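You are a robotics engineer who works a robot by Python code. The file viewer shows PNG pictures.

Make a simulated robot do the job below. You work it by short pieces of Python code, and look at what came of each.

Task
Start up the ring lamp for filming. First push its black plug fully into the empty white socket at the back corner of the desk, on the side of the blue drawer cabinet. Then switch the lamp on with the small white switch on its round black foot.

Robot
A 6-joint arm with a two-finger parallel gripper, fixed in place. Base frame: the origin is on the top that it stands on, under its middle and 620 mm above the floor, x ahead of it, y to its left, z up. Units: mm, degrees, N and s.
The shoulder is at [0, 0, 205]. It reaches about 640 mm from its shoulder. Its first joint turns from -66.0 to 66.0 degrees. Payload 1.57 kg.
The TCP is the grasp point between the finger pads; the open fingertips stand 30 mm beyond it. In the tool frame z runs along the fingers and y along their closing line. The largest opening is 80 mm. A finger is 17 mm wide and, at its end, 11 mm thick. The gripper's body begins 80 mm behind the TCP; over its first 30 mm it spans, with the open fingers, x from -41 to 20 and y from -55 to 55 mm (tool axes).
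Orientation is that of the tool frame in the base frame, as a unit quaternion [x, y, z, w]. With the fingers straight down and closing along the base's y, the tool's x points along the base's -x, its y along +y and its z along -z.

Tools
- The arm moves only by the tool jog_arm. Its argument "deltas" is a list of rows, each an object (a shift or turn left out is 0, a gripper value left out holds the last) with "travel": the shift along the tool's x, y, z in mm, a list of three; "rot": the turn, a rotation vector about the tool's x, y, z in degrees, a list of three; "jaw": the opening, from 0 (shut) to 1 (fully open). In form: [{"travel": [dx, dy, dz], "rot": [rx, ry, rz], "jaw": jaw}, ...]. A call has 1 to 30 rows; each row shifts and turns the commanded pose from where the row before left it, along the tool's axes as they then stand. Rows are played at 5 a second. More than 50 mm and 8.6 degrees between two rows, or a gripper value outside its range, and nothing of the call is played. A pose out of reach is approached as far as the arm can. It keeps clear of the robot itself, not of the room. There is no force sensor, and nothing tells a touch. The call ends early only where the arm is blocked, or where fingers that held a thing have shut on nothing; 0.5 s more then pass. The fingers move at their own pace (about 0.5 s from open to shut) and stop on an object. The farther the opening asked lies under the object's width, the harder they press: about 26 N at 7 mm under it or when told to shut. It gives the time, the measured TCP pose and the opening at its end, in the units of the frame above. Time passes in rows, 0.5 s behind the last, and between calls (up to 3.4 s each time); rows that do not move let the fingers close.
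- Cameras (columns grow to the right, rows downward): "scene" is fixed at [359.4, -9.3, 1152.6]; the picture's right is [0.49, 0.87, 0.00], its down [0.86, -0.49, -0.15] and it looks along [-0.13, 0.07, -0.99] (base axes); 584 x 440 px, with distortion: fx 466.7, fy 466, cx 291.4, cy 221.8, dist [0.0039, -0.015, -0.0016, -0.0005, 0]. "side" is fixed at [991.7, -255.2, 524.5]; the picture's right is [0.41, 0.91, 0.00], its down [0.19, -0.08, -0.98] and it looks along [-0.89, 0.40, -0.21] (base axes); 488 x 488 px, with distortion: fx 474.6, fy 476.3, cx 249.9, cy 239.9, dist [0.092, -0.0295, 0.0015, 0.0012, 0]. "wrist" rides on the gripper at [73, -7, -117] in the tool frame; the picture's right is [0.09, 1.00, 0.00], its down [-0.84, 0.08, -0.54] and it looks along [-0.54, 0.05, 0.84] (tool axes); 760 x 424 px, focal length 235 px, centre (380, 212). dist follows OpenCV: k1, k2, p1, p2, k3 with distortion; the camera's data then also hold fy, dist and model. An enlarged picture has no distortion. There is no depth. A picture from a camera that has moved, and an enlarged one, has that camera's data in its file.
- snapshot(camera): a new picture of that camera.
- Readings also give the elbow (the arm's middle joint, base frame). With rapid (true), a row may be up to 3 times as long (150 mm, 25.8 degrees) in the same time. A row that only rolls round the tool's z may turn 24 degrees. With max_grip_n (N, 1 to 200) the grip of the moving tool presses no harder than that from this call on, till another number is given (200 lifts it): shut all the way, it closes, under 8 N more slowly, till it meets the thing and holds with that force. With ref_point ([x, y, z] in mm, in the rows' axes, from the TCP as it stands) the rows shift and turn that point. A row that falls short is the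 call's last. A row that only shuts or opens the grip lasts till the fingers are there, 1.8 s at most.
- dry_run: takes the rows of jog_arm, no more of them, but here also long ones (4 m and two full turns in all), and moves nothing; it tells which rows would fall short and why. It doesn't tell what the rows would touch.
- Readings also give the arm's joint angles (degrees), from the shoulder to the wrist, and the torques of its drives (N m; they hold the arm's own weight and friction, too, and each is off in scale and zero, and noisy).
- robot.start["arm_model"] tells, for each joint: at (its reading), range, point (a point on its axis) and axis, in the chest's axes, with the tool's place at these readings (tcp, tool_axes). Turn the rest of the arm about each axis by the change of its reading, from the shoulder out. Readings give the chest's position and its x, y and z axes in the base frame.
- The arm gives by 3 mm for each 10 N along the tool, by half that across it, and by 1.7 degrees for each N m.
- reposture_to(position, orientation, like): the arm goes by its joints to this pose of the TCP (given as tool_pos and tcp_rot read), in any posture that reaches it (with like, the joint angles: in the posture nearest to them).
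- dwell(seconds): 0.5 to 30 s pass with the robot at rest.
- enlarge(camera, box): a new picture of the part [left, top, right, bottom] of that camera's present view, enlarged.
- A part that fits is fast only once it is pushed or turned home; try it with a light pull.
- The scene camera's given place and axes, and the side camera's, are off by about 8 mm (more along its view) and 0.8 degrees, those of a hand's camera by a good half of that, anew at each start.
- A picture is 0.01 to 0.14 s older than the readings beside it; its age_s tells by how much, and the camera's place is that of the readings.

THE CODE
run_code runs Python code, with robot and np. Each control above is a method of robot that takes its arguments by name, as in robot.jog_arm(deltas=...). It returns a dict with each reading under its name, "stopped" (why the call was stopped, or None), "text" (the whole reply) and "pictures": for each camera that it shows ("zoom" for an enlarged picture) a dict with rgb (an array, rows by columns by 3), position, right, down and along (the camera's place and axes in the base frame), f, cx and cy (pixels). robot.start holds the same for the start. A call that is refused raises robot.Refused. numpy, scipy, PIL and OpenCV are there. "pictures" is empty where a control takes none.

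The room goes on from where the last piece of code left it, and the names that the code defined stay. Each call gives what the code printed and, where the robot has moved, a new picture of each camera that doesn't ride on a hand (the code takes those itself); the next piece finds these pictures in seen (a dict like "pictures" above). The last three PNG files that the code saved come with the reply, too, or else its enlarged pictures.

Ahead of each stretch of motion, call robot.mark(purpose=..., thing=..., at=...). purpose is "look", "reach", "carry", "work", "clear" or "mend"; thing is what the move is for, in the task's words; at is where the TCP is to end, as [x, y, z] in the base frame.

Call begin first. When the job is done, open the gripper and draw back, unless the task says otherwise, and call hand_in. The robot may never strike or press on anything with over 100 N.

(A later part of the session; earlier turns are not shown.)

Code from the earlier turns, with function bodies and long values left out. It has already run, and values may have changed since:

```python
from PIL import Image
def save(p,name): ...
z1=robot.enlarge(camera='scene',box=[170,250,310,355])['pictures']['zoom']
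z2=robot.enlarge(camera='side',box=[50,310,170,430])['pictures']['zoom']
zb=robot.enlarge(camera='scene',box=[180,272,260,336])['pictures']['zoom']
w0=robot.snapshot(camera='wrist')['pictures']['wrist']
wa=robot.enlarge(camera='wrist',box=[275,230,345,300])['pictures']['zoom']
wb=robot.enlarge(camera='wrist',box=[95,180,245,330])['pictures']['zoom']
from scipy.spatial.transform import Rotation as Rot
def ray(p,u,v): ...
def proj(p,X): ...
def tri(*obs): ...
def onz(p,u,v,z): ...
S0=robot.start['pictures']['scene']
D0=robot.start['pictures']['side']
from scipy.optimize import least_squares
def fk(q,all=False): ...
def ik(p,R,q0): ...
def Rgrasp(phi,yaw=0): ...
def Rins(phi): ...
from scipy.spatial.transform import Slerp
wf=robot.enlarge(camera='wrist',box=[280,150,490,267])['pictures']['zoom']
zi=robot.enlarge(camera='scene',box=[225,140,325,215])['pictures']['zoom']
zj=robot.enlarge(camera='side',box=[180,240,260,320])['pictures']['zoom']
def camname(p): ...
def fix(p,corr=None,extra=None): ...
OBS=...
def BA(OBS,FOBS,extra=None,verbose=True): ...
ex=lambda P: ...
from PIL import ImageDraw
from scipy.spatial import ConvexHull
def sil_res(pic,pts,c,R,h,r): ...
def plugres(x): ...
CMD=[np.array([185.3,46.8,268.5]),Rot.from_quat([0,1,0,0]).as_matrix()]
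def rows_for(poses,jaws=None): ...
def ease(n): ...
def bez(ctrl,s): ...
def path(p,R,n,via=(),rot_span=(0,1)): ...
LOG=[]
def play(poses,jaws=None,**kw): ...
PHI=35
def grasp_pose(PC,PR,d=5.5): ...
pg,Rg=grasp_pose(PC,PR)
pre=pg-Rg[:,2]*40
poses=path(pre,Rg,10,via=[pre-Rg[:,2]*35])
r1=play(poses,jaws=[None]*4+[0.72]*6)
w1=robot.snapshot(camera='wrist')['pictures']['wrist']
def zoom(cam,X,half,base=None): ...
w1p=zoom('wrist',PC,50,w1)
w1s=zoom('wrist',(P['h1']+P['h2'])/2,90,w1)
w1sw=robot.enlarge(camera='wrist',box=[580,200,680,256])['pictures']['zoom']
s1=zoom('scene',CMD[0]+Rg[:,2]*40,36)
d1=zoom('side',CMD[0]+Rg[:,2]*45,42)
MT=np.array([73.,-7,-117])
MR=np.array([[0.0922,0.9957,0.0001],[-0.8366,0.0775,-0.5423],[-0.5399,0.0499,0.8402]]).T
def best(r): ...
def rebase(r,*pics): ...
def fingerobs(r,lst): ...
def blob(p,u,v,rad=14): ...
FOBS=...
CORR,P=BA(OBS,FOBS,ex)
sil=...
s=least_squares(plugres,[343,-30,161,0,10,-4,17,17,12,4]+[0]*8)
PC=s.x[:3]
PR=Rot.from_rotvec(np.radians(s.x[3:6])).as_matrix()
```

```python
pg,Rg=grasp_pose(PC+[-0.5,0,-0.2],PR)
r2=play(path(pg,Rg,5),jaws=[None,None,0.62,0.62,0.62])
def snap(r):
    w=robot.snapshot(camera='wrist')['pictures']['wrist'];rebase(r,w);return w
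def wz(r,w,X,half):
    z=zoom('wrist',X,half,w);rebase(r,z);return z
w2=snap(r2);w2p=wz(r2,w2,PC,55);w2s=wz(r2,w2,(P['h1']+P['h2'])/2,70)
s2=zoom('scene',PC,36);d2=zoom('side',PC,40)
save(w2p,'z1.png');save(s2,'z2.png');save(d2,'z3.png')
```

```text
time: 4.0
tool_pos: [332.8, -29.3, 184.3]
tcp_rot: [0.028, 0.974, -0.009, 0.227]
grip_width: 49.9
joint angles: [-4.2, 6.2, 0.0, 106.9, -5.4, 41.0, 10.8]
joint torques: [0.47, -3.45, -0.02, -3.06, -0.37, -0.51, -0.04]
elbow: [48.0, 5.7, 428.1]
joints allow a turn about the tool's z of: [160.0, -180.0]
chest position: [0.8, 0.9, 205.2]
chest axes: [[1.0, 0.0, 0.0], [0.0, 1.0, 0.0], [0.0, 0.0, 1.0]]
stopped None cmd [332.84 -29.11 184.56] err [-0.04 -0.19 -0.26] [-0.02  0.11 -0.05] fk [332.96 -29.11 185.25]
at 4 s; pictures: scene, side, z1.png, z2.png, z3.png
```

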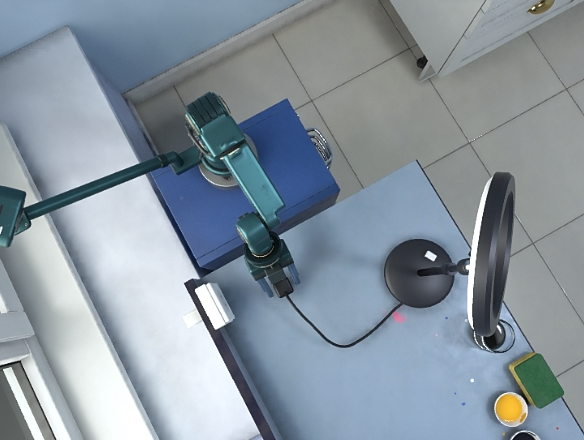

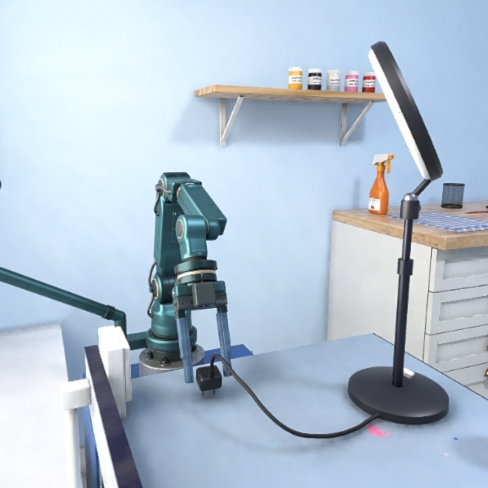

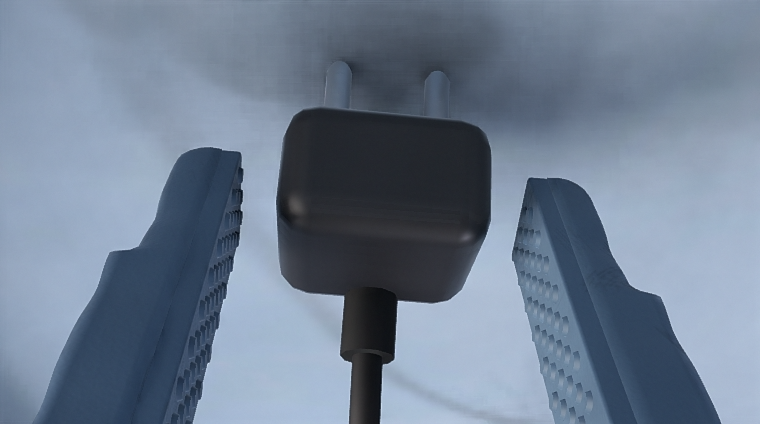

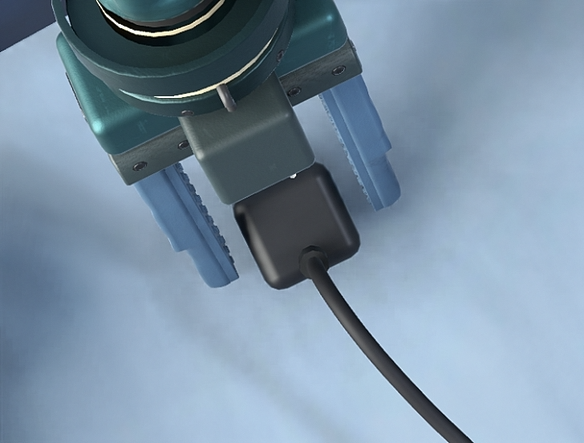

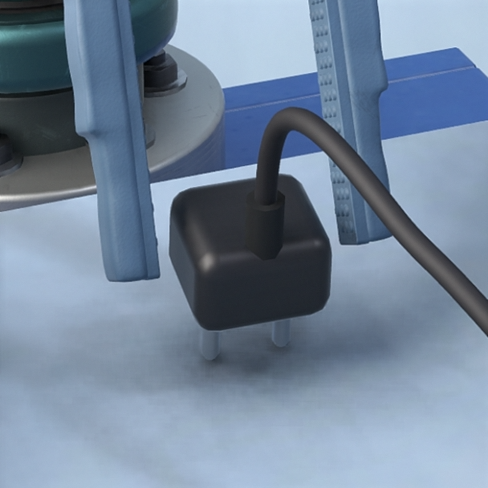

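```python
r3=robot.jog_arm(deltas=[{'jaw':0}]);print(r3['text'])
w3=snap(r3);w3p=wz(r3,w3,PC,55)
s3=zoom('scene',PC,36);d3=zoom('side',PC,40)
save(w3p,'z1.png');save(s3,'z2.png');save(d3,'z3.png')
```

```text
time: 5.0
tool_pos: [332.8, -29.5, 184.2]
tcp_rot: [0.028, 0.974, -0.009, 0.227]
grip_width: 35.0
joint angles: [-4.2, 6.2, 0.0, 107.0, -5.5, 40.9, 10.8]
joint torques: [-0.05, -4.01, -0.05, -3.05, -0.38, -0.45, 0.0]
elbow: [48.0, 5.7, 428.1]
joints allow a turn about the tool's z of: [160.0, -180.0]
chest position: [0.8, 0.9, 205.2]
chest axes: [[1.0, 0.0, 0.0], [0.0, 1.0, 0.0], [0.0, 0.0, 1.0]]
at 5 s; pictures: scene, side, z1.png, z2.png, z3.png
```

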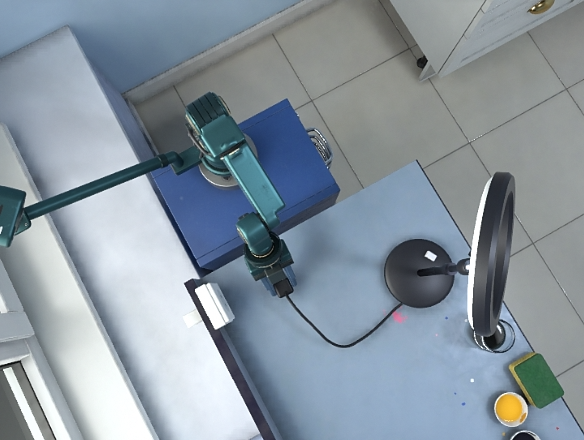

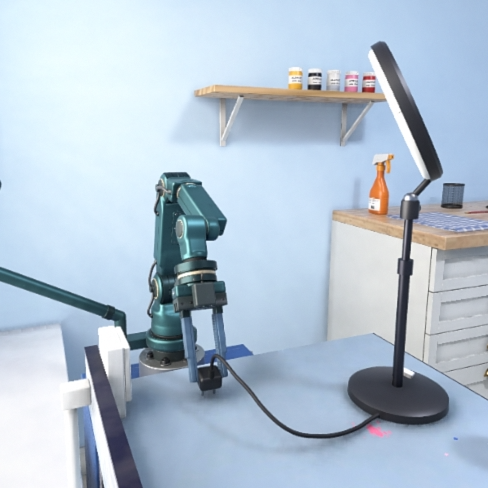

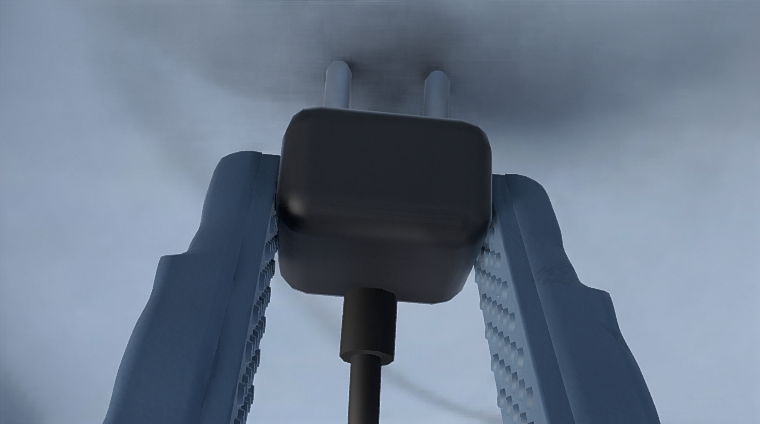

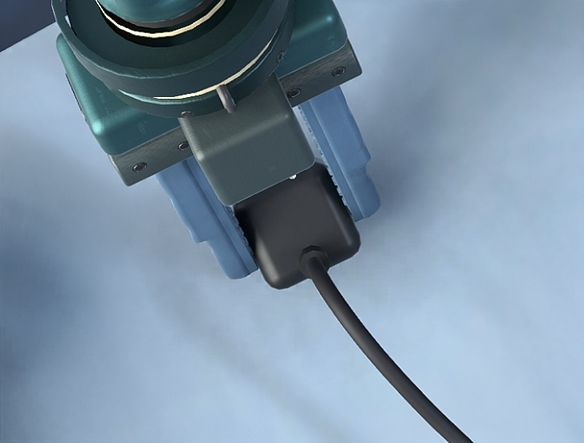

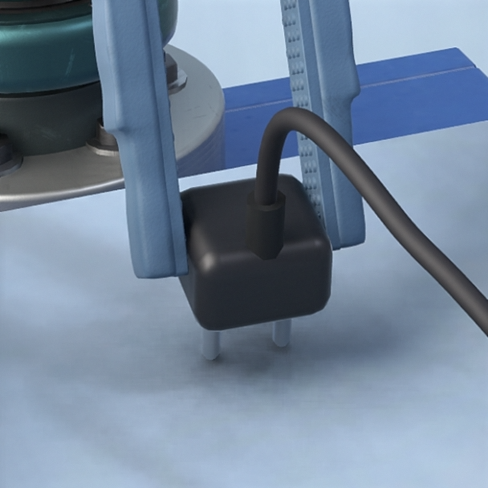

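```python
fzb=fix(zb);fz1=fix(z1)
a,b=onz(fz1,56,139,201),onz(fz1,210,442,201);print('board edge',a,b,np.degrees(np.arctan2(*(b-a)[1::-1])))
a,b=onz(fix(S0),185,281.5,201),onz(fix(S0),262,439,201);print('board edge',a,b,np.degrees(np.arctan2(*(b-a)[1::-1])))
a,b=onz(fix(z2),190,144,201),onz(fix(z2),304,487,201);print('board edge',a,b,np.degrees(np.arctan2(*(b-a)[1::-1])))
for n in('h1','h2'):
    u,v=proj(fix(w2s),P[n]);bb=blob(w2s,u,v,24);print(u,v,bb);OBS[n].append((w2s,*bb,1.0))
OBS['pinA'].append((w2p,339.5,65,3));OBS['pinB'].append((w2p,437,74,3));OBS['boot'].append((w2p,367,357,3))
CORR,P=BA(OBS,FOBS,ex)
p3,R3=best(r3)
pinsT=[R3.T@(P[n]-p3) for n in('pinA','pinB')];print(pinsT)
PRt=R3.T@PR;PCt=(pinsT[0]+pinsT[1])/2+PRt[:,2]*30.5;print(PCt,PRt)
H=(P['h1']+P['h2'])/2;print(H)
```

```text
board edge [ 239.3 -200.3  201. ] [ 401.1 -201.3  201. ] -0.3541103213708744
board edge [ 238.5 -196.3  201. ] [ 578.6 -204.4  201. ] -1.364328417251219
board edge [ 240.7 -180.3  201. ] [ 488.  -178.9  201. ] 0.3243559822918147
327.43414933290353 176.17736688462924 (np.float64(331.9502595105933), np.float64(171.19330566243292))
428.8702203153548 244.60599037797263 (np.float64(432.29781488759784), np.float64(239.8764992434059))
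cost 75.00619182909945 75
{'scene': array([ 1.41,  0.21,  1.98, -0.2 , -0.62, -0.43]), 'side': array([ 3.79,  0.52,  1.97,  0.05, -0.15, -0.56]), 'wrist': array([-1.18, -1.35, -2.19, -0.11,  0.44, -0.27])} 7.774743089369583 28.417530509941745
pinA [339.28 -39.41 131.97] +- [0.69 0.38 0.77] [[-1.4, 0.7], [-0.3, 1.0], [1.2, -1.2], [0.2, 0.4]]
pinB [340.4  -20.69 131.96] +- [0.69 0.37 0.77] [[-0.1, 0.0], [-0.5, 0.5], [0.8, -1.5], [-0.3, 1.1]]
boot [358.93 -30.85 184.06] +- [0.7  0.33 0.71] [[0.1, -0.7], [-2.3, 0.8], [0.2, 2.0], [1.3, -1.9], [1.1, 0.1]]
h1 [ 300.63 -147.37  196.43] +- [0.49 0.46 0.64] [[1.0, 1.7], [0.4, 0.2], [0.4, -1.3], [-0.6, 0.9]]
h2 [ 319.52 -147.42  196.4 ] +- [0.53 0.46 0.63] [[1.4, 1.0], [0.3, 0.1], [0.2, -1.1], [-0.6, 0.9]]
bc1 [ 240.07 -200.71  200.79] +- [0.53 0.59 0.81] [[1.5, 0.0], [-0.4, -0.4], [-0.1, 1.9]]
bc2 [ 239.67 -180.96  200.62] +- [0.51 0.54 0.81] [[-3.2, -2.1], [0.7, 1.5], [-0.0, -0.4]]
dc [239.41 365.92 130.76] +- [1.03 1.31 1.27] [[-1.0, -0.1], [0.7, 0.8], [-0.2, 1.3]]
cordexit [497.02 174.49 139.28] +- [1.37 1.37 1.76] [[-2.0, -0.1], [1.6, -0.3]]
[[2.2, -1.8], [3.1, -0.5], [-2.7, 0.7], [-3.4, -0.1], [3.3, -1.6], [-1.9, -0.9], [-0.9, -0.1], [2.6, -3.8], [-0.6, -0.2], [3.8, -0.8], [-2.8, -0.1], [-3.1, 2.2], [1.8, -1.2], [-3.0, 1.0], [2.9, -1.6], [-2.0, 0.5], [-0.9, 1.0]]
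[array([17.17, -9.38, 50.54]), array([17.1 ,  9.36, 50.48])]
[-0.31 -0.04 25.49] [[-0.82  0.   -0.57]
 [ 0.    1.   -0.  ]
 [ 0.57 -0.   -0.82]]
[ 310.08 -147.39  196.42]
at 5 s; pictures: none, as the robot has not moved
```

```python
PRf=np.c_[[0,0,-1.],[-1.,0,0],[0,1.,0]]
Ri=PRf@PRt.T
def tcp_for(gap,dx=0,dz=0,R=None):
    R=Ri if R is None else R
    return H+[dx,30.5+gap,dz]-R@PCt
c0=CMD[0]+CMD[1]@PCt;c1=H+[0,30.5+10,0]
n=22
sl=Slerp([0,1],Rot.from_matrix([CMD[1],Ri]))
poses=[]
def trap(t,a=.25):
    t=np.clip(t,0,1);v=1/(1-a)
    return v*t*t/(2*a) if t<a else (1-v*(1-t)**2/(2*a) if t>1-a else v*(t-a/2))
q=np.array(r3['joint angles'])
for t in np.linspace(0,1,n+1)[1:]:
    R=sl(trap((t-.04)/.9,.2)).as_matrix()
    c=bez([c0,c0+[0,0,50],c1+[0,45,3],c1],trap(t,.15))
    poses.append((c-R@PCt,R))
    q,e=ik(*poses[-1],q)
    print(c,[(poses[-1][0]+R@k).round(0) for k in pinsT],q.round(0),round(e,1))
rows=rows_for(poses);print(max(np.linalg.norm(r['rot']) for r in rows))
dr=robot.dry_run(deltas=rows)['text'];print(dr)
if 'every row' in dr:
    robot.mark(purpose='carry',thing='black plug',at=[float(a) for a in poses[-1][0]])
    r4=play(poses)
    w4=snap(r4);w4p=wz(r4,w4,H+[0,15,0],55)
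    s4=zoom('scene',H+[0,15,0],36);d4=zoom('side',H+[0,20,0],40)
    save(w4p,'z1.png');save(s4,'z2.png');save(d4,'z3.png')
```

```text
[344.4  -29.92 163.06] [array([339., -39., 133.]), array([340., -20., 133.])] [ -4.   6.   0. 107.  -5.  41.  11.] 0.0
[344.3  -30.02 166.52] [array([339., -40., 137.]), array([340., -21., 136.])] [ -4.   6.   0. 105.  -6.  43.  10.] 0.0
[343.89 -30.42 171.83] [array([338., -41., 142.]), array([338., -22., 142.])] [ -5.   7.   0. 102.  -6.  47.   8.] 0.0
[342.92 -31.39 177.89] [array([336., -44., 149.]), array([335., -25., 148.])] [-5.  9.  0. 97. -7. 53.  5.] 0.0
[341.5  -32.89 183.13] [array([334., -47., 156.]), array([332., -29., 153.])] [-6. 12.  0. 91. -9. 60.  1.] 0.0
[339.7  -34.87 187.52] [array([332., -52., 162.]), array([328., -34., 158.])] [ -8.  15.   0.  85. -11.  67.  -4.] 0.0
[337.59 -37.32 191.12] [array([329., -57., 167.]), array([323., -39., 163.])] [ -9.  18.   0.  79. -13.  73.  -8.] 0.0
[335.22 -40.24 194.01] [array([327., -62., 172.]), array([319., -45., 167.])] [-10.  21.   0.  75. -15.  79. -13.] 0.0
[332.67 -43.58 196.24] [array([325., -67., 176.]), array([315., -52., 171.])] [-12.  24.   0.  71. -18.  84. -18.] 0.0
[329.99 -47.36 197.89] [array([323., -73., 180.]), array([312., -59., 174.])] [-13.  26.   0.  68. -21.  88. -22.] 0.0
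[327.24 -51.53 199.01] [array([321., -79., 184.]), array([309., -66., 178.])] [-15.  28.   0.  67. -23.  90. -27.] 0.0
[324.5  -56.09 199.68] [array([320., -85., 187.]), array([306., -74., 181.])] [-16.  30.   0.  67. -27.  92. -31.] 0.0
[321.82 -61.02 199.96] [array([319., -91., 189.]), array([303., -81., 184.])] [-17.  31.   0.  68. -30.  93. -35.] 0.0
[319.27 -66.3  199.92] [array([318., -97., 191.]), array([302., -89., 186.])] [-18.  31.   0.  70. -33.  94. -39.] 0.0
[316.9  -71.91 199.63] [array([ 317., -103.,  193.]), array([300., -97., 189.])] [-20.  31.   0.  74. -36.  93. -43.] 0.0
[314.79 -77.84 199.14] [array([ 318., -109.,  195.]), array([ 300., -105.,  191.])] [-21.  31.   0.  78. -40.  92. -45.] 0.0
[312.99 -84.07 198.52] [array([ 318., -115.,  196.]), array([ 300., -113.,  194.])] [-21.  31.   0.  83. -43.  91. -48.] 0.0
[311.57 -90.58 197.85] [array([ 319., -122.,  197.]), array([ 300., -120.,  195.])] [-22.  30.   0.  87. -46.  89. -50.] 0.0
[310.6  -97.26 197.19] [array([ 319., -128.,  197.]), array([ 300., -127.,  196.])] [-22.  29.   0.  91. -48.  88. -51.] 0.0
[ 310.18 -102.56  196.73] [array([ 319., -133.,  197.]), array([ 301., -133.,  197.])] [-21.  29.   0.  93. -50.  87. -52.] 0.0
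[ 310.08 -105.8   196.49] [array([ 319., -136.,  197.]), array([ 301., -136.,  196.])] [-21.  29.   0.  94. -50.  86. -52.] 0.0
[ 310.08 -106.89  196.42] [array([ 319., -137.,  196.]), array([ 301., -137.,  196.])] [-21.  29.   0.  94. -50.  86. -52.] 0.0
7.398413126116021
every row is in reach
time: 9.8
tool_pos: [310.3, -86.3, 212.0]
tcp_rot: [-0.627, 0.627, -0.328, -0.326]
grip_width: 35.2
joint angles: [-20.7, 28.5, 0.0, 94.3, -50.4, 86.1, -51.8]
joint torques: [0.47, -4.8, -0.05, -2.36, -0.83, 0.82, 0.01]
elbow: [120.6, 44.4, 391.2]
joints allow a turn about the tool's z of: [220.0, -120.0]
chest position: [0.8, 0.9, 205.2]
chest axes: [[1.0, 0.0, 0.0], [0.0, 1.0, 0.0], [0.0, 0.0, 1.0]]
stopped None cmd [310.01 -86.16 211.26] err [ 0.29 -0.14  0.74] [ 0.02 -0.11  0.02] fk [309.82 -86.3  212.08]
at 10 s; pictures: scene, side, z1.png, z2.png, z3.png
```

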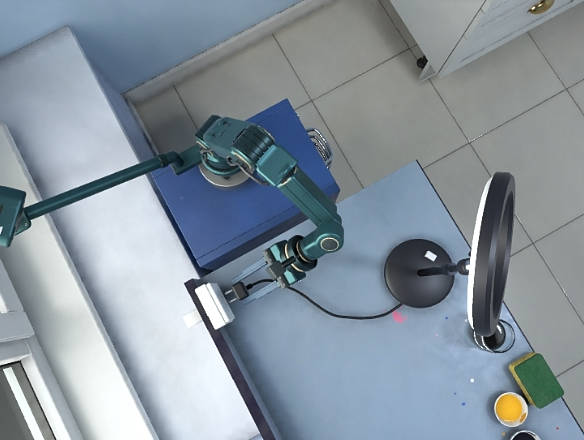

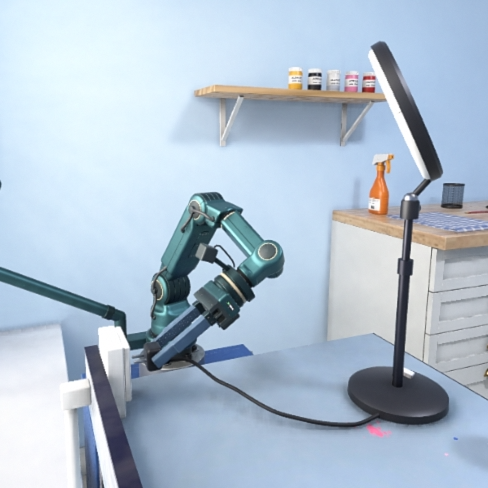

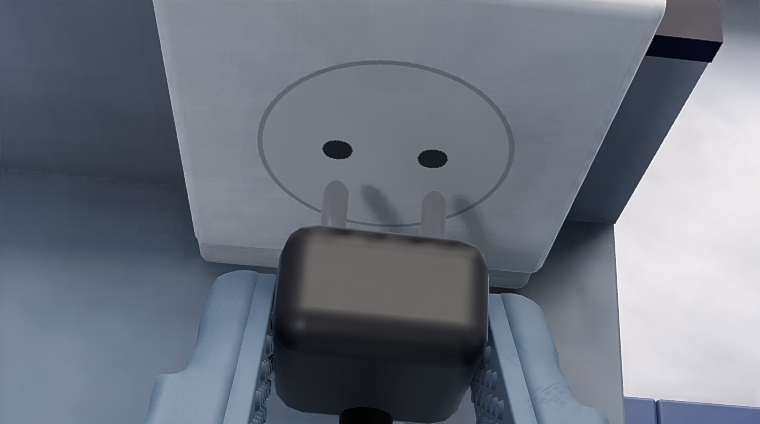

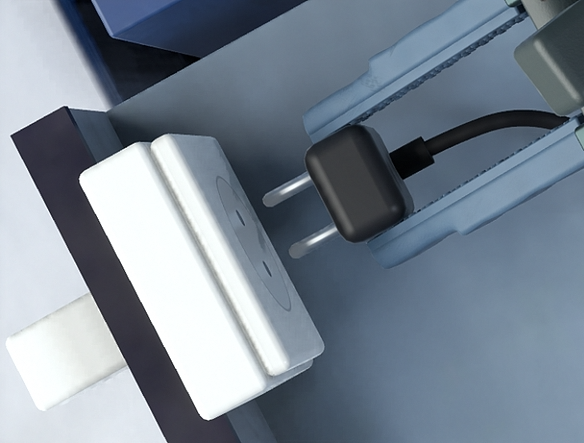

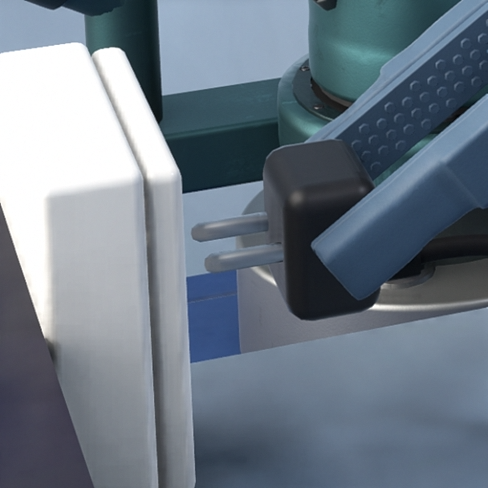

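```python
OBS['h1']+= [(w4p,*blob(w4p,432,158,20),1.0),(s4,*blob(s4,240,218,11),1.5)]
OBS['h2']+= [(w4p,*blob(w4p,337,149,20),1.0),(s4,*blob(s4,267,269,11),1.5)]
OBS['t1']=[(w4p,434,202.5,1.2),(s4,270.5,199,1.2),(d4,200,232.5,1.2)]
OBS['t2']=[(w4p,336,192.5,1.2),(s4,297.5,250.5,1.2),(d4,214,263,1.2)]
OBS['bc2'].append((w4p,722,42,2))
CORR,P=BA(OBS,FOBS,ex)
print(P['t1']-P['h1'],P['t2']-P['h2'])
sil=[(s4,[(305,160),(310,148),(330,136),(355,124),(368,127),(378,135),(395,165),(412,198),(413,210),(405,220),(380,233),(358,243),(345,239),(335,224),(320,195),(308,172)]),
(d4,[(263,170),(266,156),(276,147),(305,143),(338,139),(350,146),(372,175),(377,300),(366,310),(335,316),(305,320),(293,314),(284,297),(270,262),(266,220)]),
(w4p,[(302,227),(380,233),(460,241),(478,249),(486,268),(488,300),(488,335),(484,362),(468,395),(458,416),(440,422),(400,418),(320,412),(290,408),(275,392),(272,360),(273,310),(277,270),(286,240)])]
s=least_squares(plugres,[310,-107,196,*np.degrees(Rot.from_matrix(PRf).as_rotvec()),17.5,17.5,11.3,5.3]+[0]*6)
print(s.x,s.cost*2,len(s.fun));Rn=Rot.from_rotvec(np.radians(s.x[3:6])).as_matrix();print(np.degrees(Rot.from_matrix(Rn@PRf.T).as_rotvec()))
print((P['t1']+P['t2'])/2-s.x[:3])
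def overlay(p,segs,name):
    im=Image.fromarray(np.asarray(p['rgb']).astype(np.uint8)).resize((p['rgb'].shape[1]*2,p['rgb'].shape[0]*2),Image.BICUBIC);d=ImageDraw.Draw(im);f=fix(p)
    for sg,col in segs: d.line([tuple(2*proj(f,x)) for x in sg],fill=col,width=1)
    im.save(name)
H=(P['h1']+P['h2'])/2
segs=[([P[t]+[0,17,0],np.array([P[t][0],H[1],P[t][2]])],'red') for t in('t1','t2')]+[([H+[a*40,0,b*40] for a,b in((1,1),(1,-1),(-1,-1),(-1,1),(1,1))],'green')]
overlay(w4p,segs,'z1.png');overlay(s4,segs,'z2.png');overlay(d4,segs,'z3.png')
```

```text
cost 83.68768680753942 91
{'scene': array([ 1.24,  0.51,  1.75, -0.19, -0.61, -0.5 ]), 'side': array([ 4.15,  0.58,  1.42,  0.03, -0.18, -0.67]), 'wrist': array([-1.35, -1.91, -1.95, -0.19,  0.51, -0.25])} 7.805342426329604 28.985347628083172
pinA [339.6  -39.32 131.35] +- [0.61 0.37 0.58] [[-1.7, 0.6], [-0.5, 1.1], [1.3, -1.2], [0.5, 0.6]]
pinB [340.73 -20.58 131.34] +- [0.62 0.37 0.58] [[-0.4, 0.1], [-0.6, 0.5], [0.8, -1.5], [-0.0, 1.3]]
boot [359.23 -30.81 183.51] +- [0.64 0.33 0.51] [[-0.1, -0.7], [-2.4, 0.9], [0.3, 2.2], [1.2, -2.0], [1.4, 0.1]]
h1 [ 300.69 -147.32  195.89] +- [0.21 0.36 0.31] [[1.0, 0.5], [0.3, 0.2], [0.3, -1.5], [-0.4, 1.0], [-0.0, -0.1], [-0.3, 0.7]]
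h2 [ 319.59 -147.4   195.85] +- [0.21 0.36 0.31] [[1.2, -0.0], [0.1, 0.1], [0.1, -1.4], [-0.5, 0.9], [-0.5, -0.5], [1.5, -0.6]]
bc1 [ 240.32 -201.01  199.8 ] +- [0.4  0.51 0.46] [[1.4, -0.2], [-0.3, -0.4], [-0.4, 1.9]]
bc2 [ 240.16 -181.4   199.6 ] +- [0.35 0.45 0.44] [[-3.4, -1.2], [0.8, 2.1], [-0.7, 0.1], [2.3, 1.1]]
dc [239.26 366.32 130.5 ] +- [1.02 1.27 1.17] [[-0.9, -0.2], [0.6, 0.6], [-0.2, 1.4]]
cordexit [497.19 174.92 139.07] +- [1.34 1.31 1.71] [[-1.7, -0.1], [1.4, -0.2]]
t1 [ 300.18 -136.4   196.81] +- [0.25 0.37 0.43] [[0.4, 0.2], [-0.1, 0.8], [0.2, -0.0]]
t2 [ 319.07 -136.41  197.09] +- [0.24 0.36 0.42] [[0.0, -0.0], [-0.5, 0.1], [0.5, 0.1]]
[[2.2, -1.4], [3.2, -0.2], [-3.2, 0.9], [-3.9, -0.0], [3.6, -1.9], [-1.7, -0.8], [-0.7, -0.1], [2.8, -4.1], [-0.4, -0.1], [3.8, -0.6], [-3.3, -0.0], [-3.7, 2.5], [1.8, -1.2], [-3.0, 1.3], [2.7, -2.0], [-2.3, 0.4], [-1.3, 0.9]]
[-0.52 10.92  0.91] [-0.52 10.99  1.24]
[ 309.73 -107.86  197.18  -68.9    70.2    69.82   17.29   17.78   11.68    5.44   -0.2     0.02    0.05    0.02   -0.02    0.13] 39.995913766453334 56
[-0.21  0.97 -0.1 ]
[ -0.11 -28.55  -0.23]
at 10 s; pictures: z1.png, z2.png, z3.png
```

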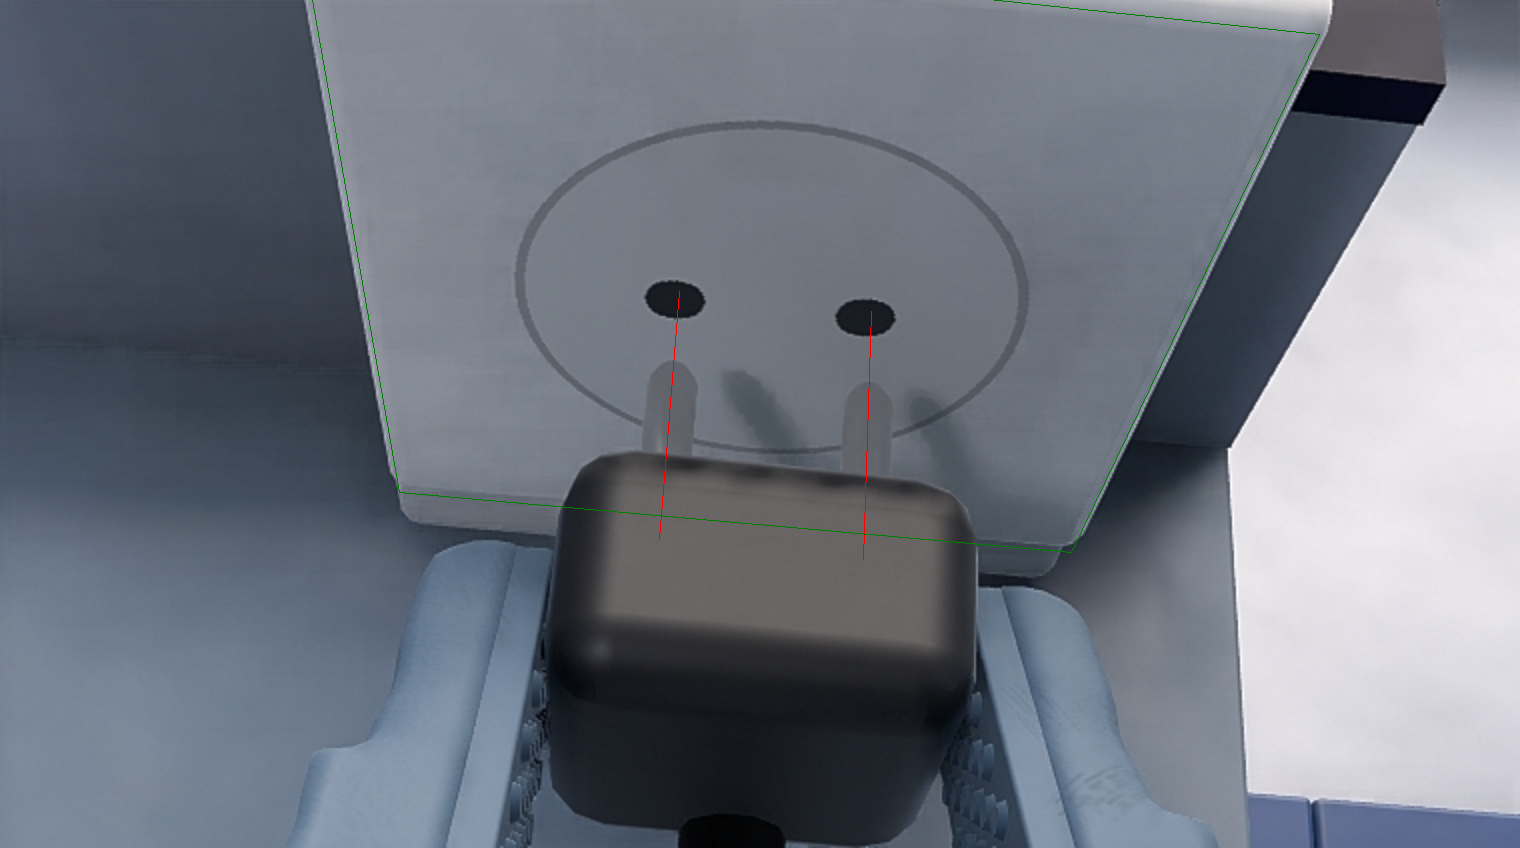

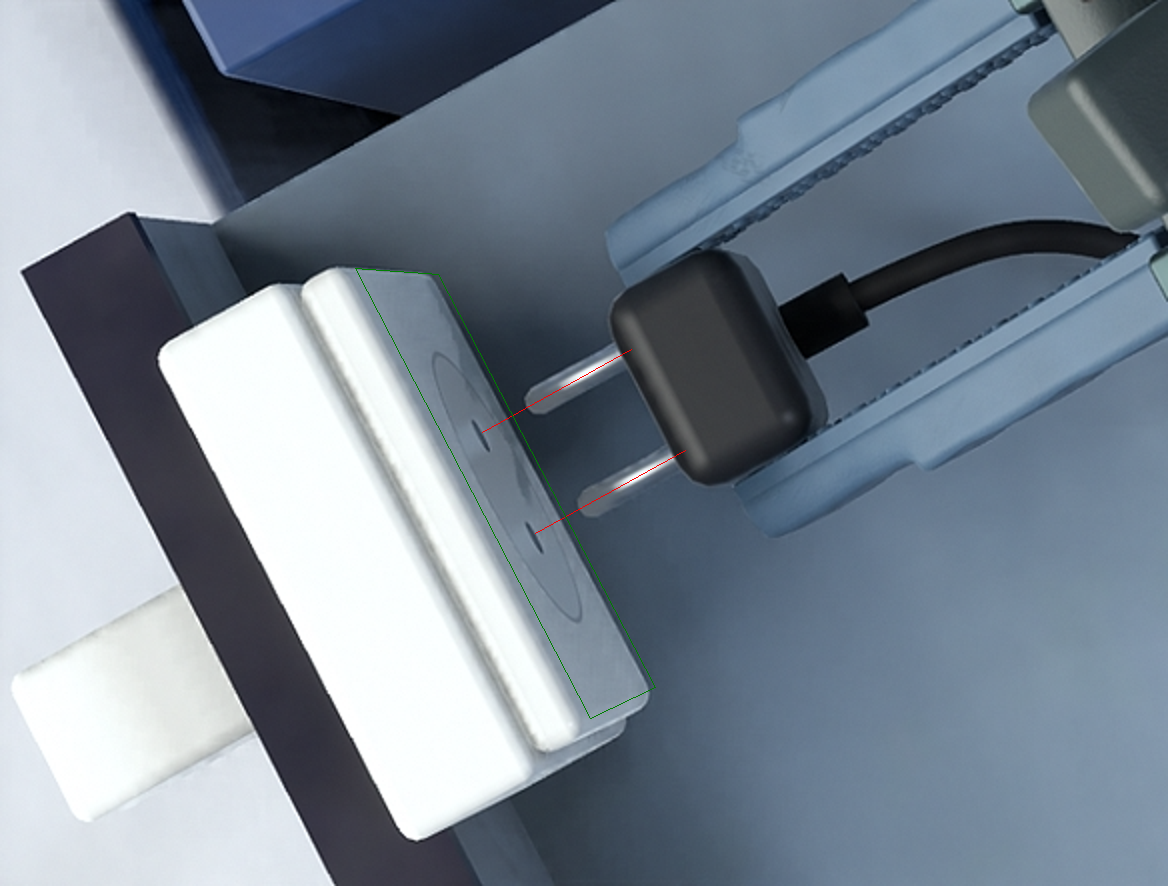

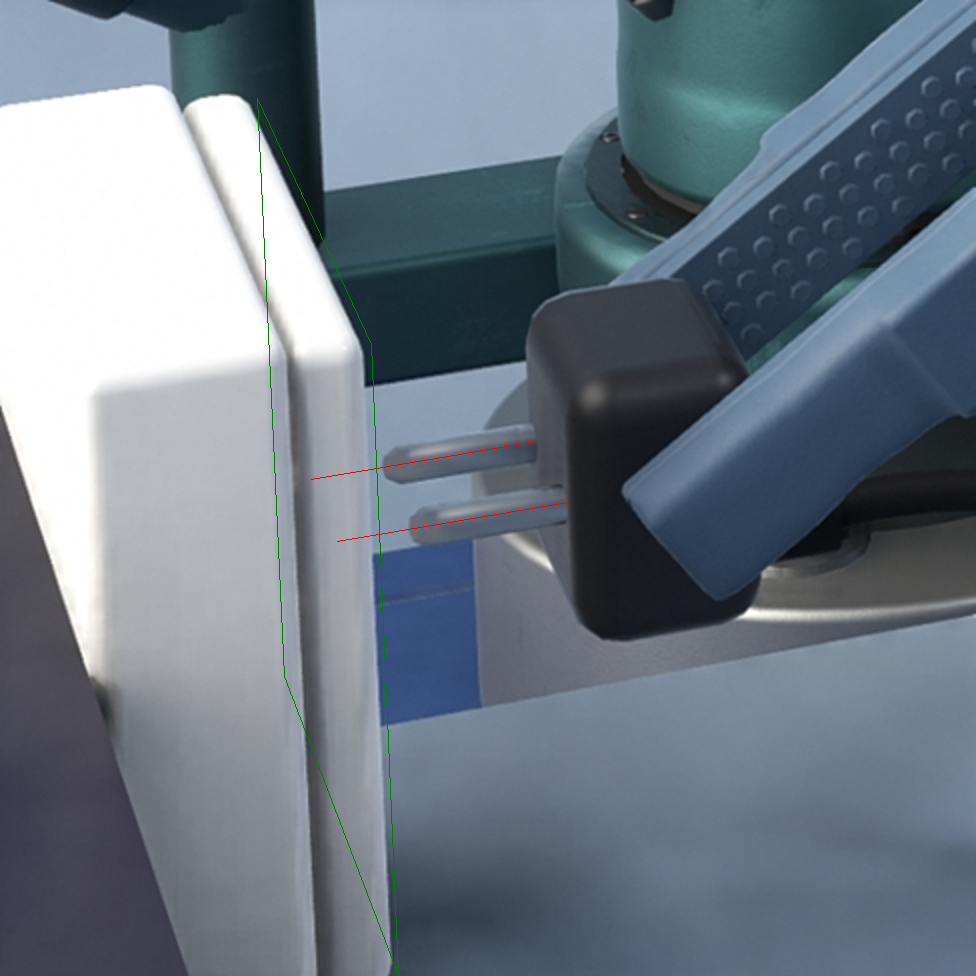

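```python
B=CMD[0]+[0.5,0,-0.9]
robot.mark(purpose='work',thing='black plug into the white socket',at=[float(a) for a in B+[0,-28.5,0]])
r5=play([(B+[0,-d,0],Ri) for d in(3,7,10,13)])
def look(r,X=None):
    X=H+[0,10,0] if X is None else X
    w=snap(r);wp=wz(r,w,X,50);s_=zoom('scene',X,36);d_=zoom('side',X+[0,5,0],40)
    save(wp,'z1.png');save(s_,'z2.png');save(d_,'z3.png');return wp,s_,d_
w5p,s5,d5=look(r5)
```

```text
time: 10.9
tool_pos: [310.2, -100.2, 211.4]
tcp_rot: [0.627, -0.627, 0.329, 0.325]
grip_width: 35.2
joint angles: [-18.3, 27.9, 0.0, 96.0, -51.6, 83.9, -52.3]
joint torques: [0.91, -5.53, -0.06, -1.92, -0.78, 0.86, -0.09]
elbow: [122.2, 40.3, 393.5]
joints allow a turn about the tool's z of: [220.0, -120.0]
chest position: [0.8, 0.9, 205.2]
chest axes: [[1.0, 0.0, 0.0], [0.0, 1.0, 0.0], [0.0, 0.0, 1.0]]
stopped None cmd [310.51 -99.16 210.36] err [-0.31 -1.04  1.04] [ 0.02 -0.25  0.1 ] fk [310.05 -99.52 210.08]
at 11 s; pictures: scene, side, z1.png, z2.png, z3.png
```

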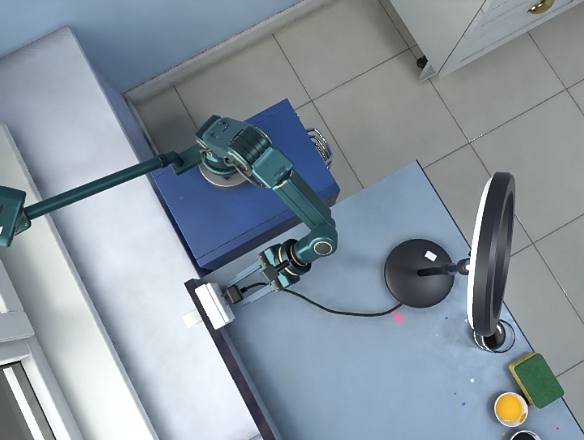

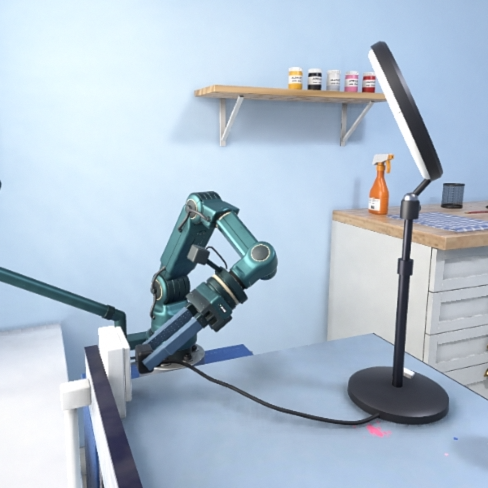

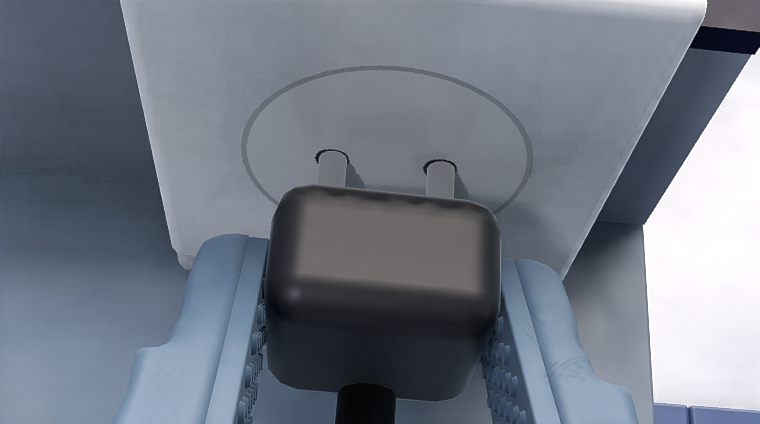

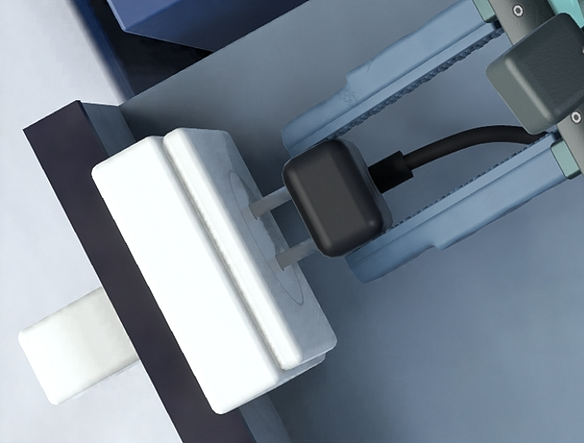

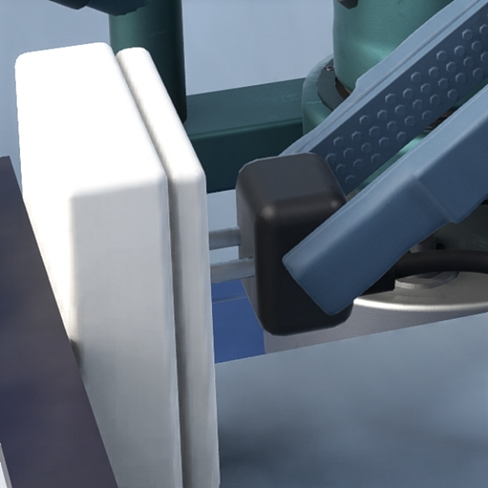

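```python
r6=play([(B+[0,-d,-z],Ri) for d,z in((16,0),(20,0),(24,.2),(27,.4),(30,.7),(32.5,1.0))])
w6p,s6,d6=look(r6)
```

```text
time: 12.6
tool_pos: [310.1, -110.8, 211.5]
tcp_rot: [0.628, -0.628, 0.326, 0.324]
grip_width: 35.1
joint angles: [-16.1, 27.1, 0.0, 96.8, -52.4, 82.2, -53.6]
joint torques: [9.94, -3.95, 0.03, -1.17, -1.87, 2.05, -0.1]
elbow: [121.8, 31.3, 396.3]
joints allow a turn about the tool's z of: [220.0, -110.0]
chest position: [0.8, 0.9, 205.2]
chest axes: [[1.0, 0.0, 0.0], [0.0, 1.0, -0.0001], [0.0, 0.0001, 1.0]]
stopped None cmd [ 310.51 -118.66  209.36] err [-0.41  7.86  2.14] [ 0.38 -0.11  0.02] fk [ 310.38 -110.89  210.93]
at 13 s; pictures: scene, side, z1.png, z2.png, z3.png
```

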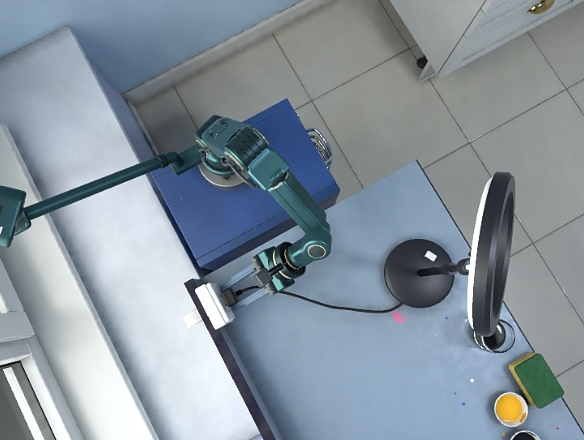

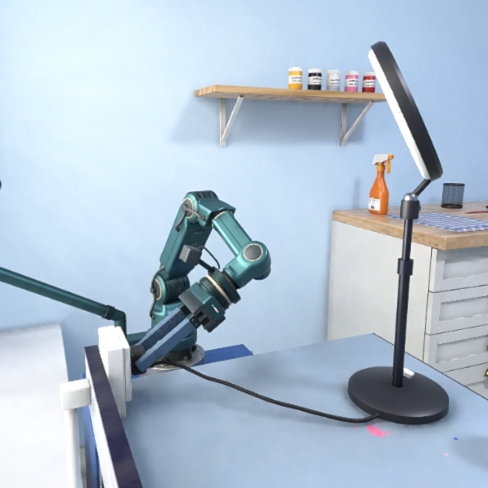

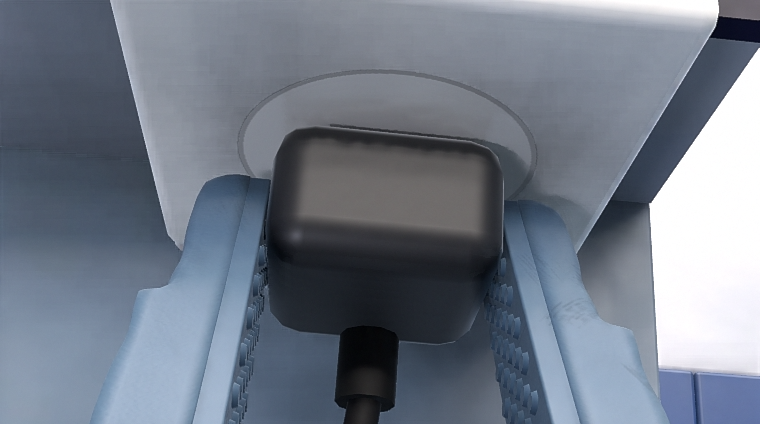

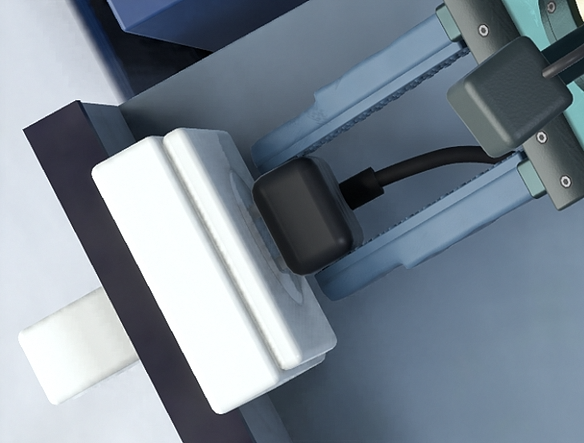

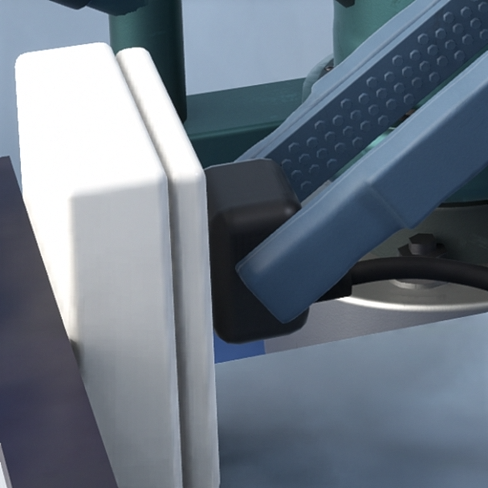

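```python
r7=play([(B+[0,-d,-z],Ri) for d,z in((34,1.3),(35.5,1.6),(37,1.9))])
w7p,s7,d7=look(r7)
```

```text
time: 13.3
tool_pos: [310.1, -114.2, 211.1]
tcp_rot: [0.627, -0.627, 0.328, 0.325]
grip_width: 35.1
joint angles: [-15.5, 27.0, 0.0, 97.3, -52.9, 81.6, -53.4]
joint torques: [9.66, -3.38, -0.09, -0.82, -1.63, 1.53, 0.0]
elbow: [119.2, 32.9, 397.8]
joints allow a turn about the tool's z of: [220.0, -110.0]
chest position: [0.8, 0.9, 205.2]
chest axes: [[1.0, 0.0, 0.0], [0.0, 1.0, -0.0001], [0.0, 0.0001, 1.0]]
stopped None cmd [ 310.51 -123.16  208.46] err [-0.41  8.96  2.64] [ 0.09 -0.18  0.06] fk [ 310.57 -114.37  210.45]
at 13 s; pictures: scene, side, z1.png, z2.png, z3.png
```

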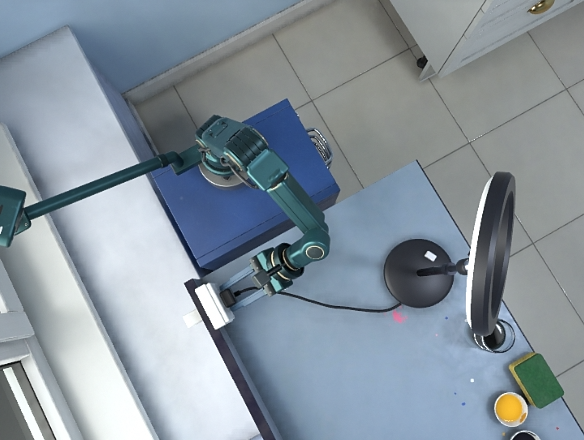

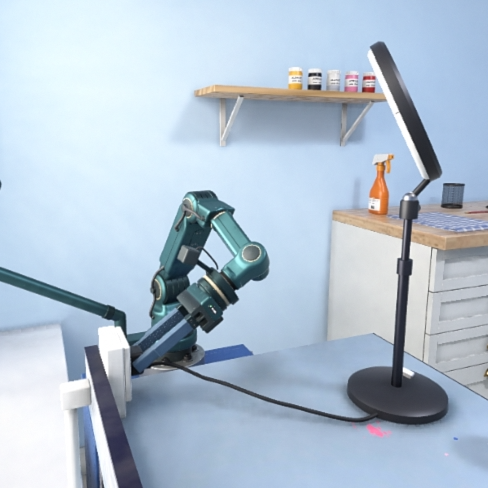

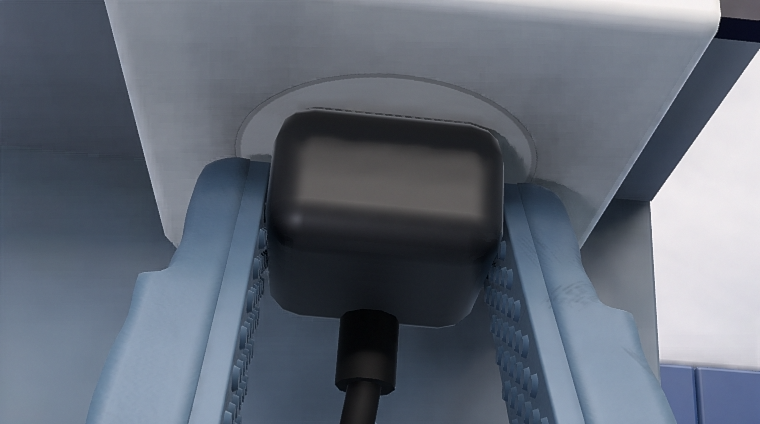

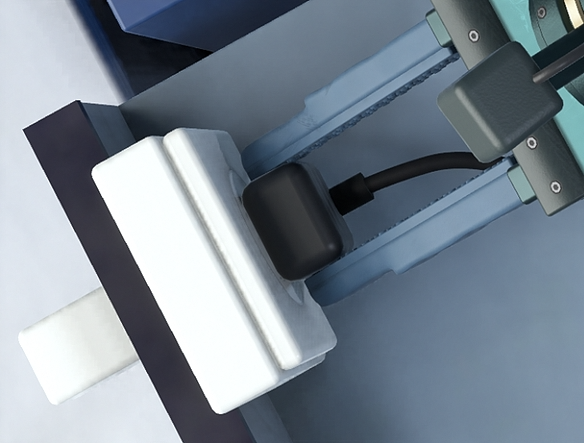

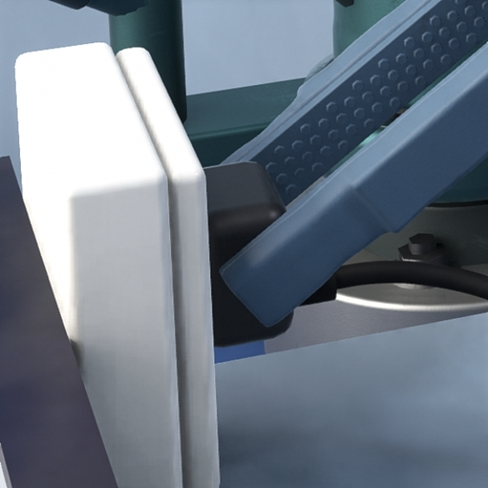

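```python
w7=snap(r7);w7q=wz(r7,w7,H+[0,8,5],30);s7q=zoom('scene',H+[0,8,0],20)
def boxpts(c,R,h,r):
    sp=np.array([[np.cos(a)*np.cos(b),np.sin(a)*np.cos(b),np.sin(b)] for a in np.linspace(0,2*np.pi,24) for b in np.linspace(-np.pi/2,np.pi/2,13)])
    return np.concatenate([c+(np.array([a,b,d])*(h-r)+r*sp)@R.T for a in(-1,1) for b in(-1,1) for d in(-1,1)])
def outline(p,c):
    X=boxpts(c,PRf,np.array([17.55,17.55,11.4]),5.3);U=proj(fix(p),X);hv=ConvexHull(U).vertices
    return [X[i] for i in list(hv)+[hv[0]]]
ring=[H+[25.3*np.cos(a),0,25.3*np.sin(a)] for a in np.linspace(0,2*np.pi,60)]
for p,nm in((w7q,'z1.png'),(s7q,'z2.png'),(d7,'z3.png')):
    overlay(p,[(outline(p,H+[0,11.4,0]),'red'),(ring,'green')],nm)
```

```text
at 13 s; pictures: z1.png, z2.png, z3.png
```

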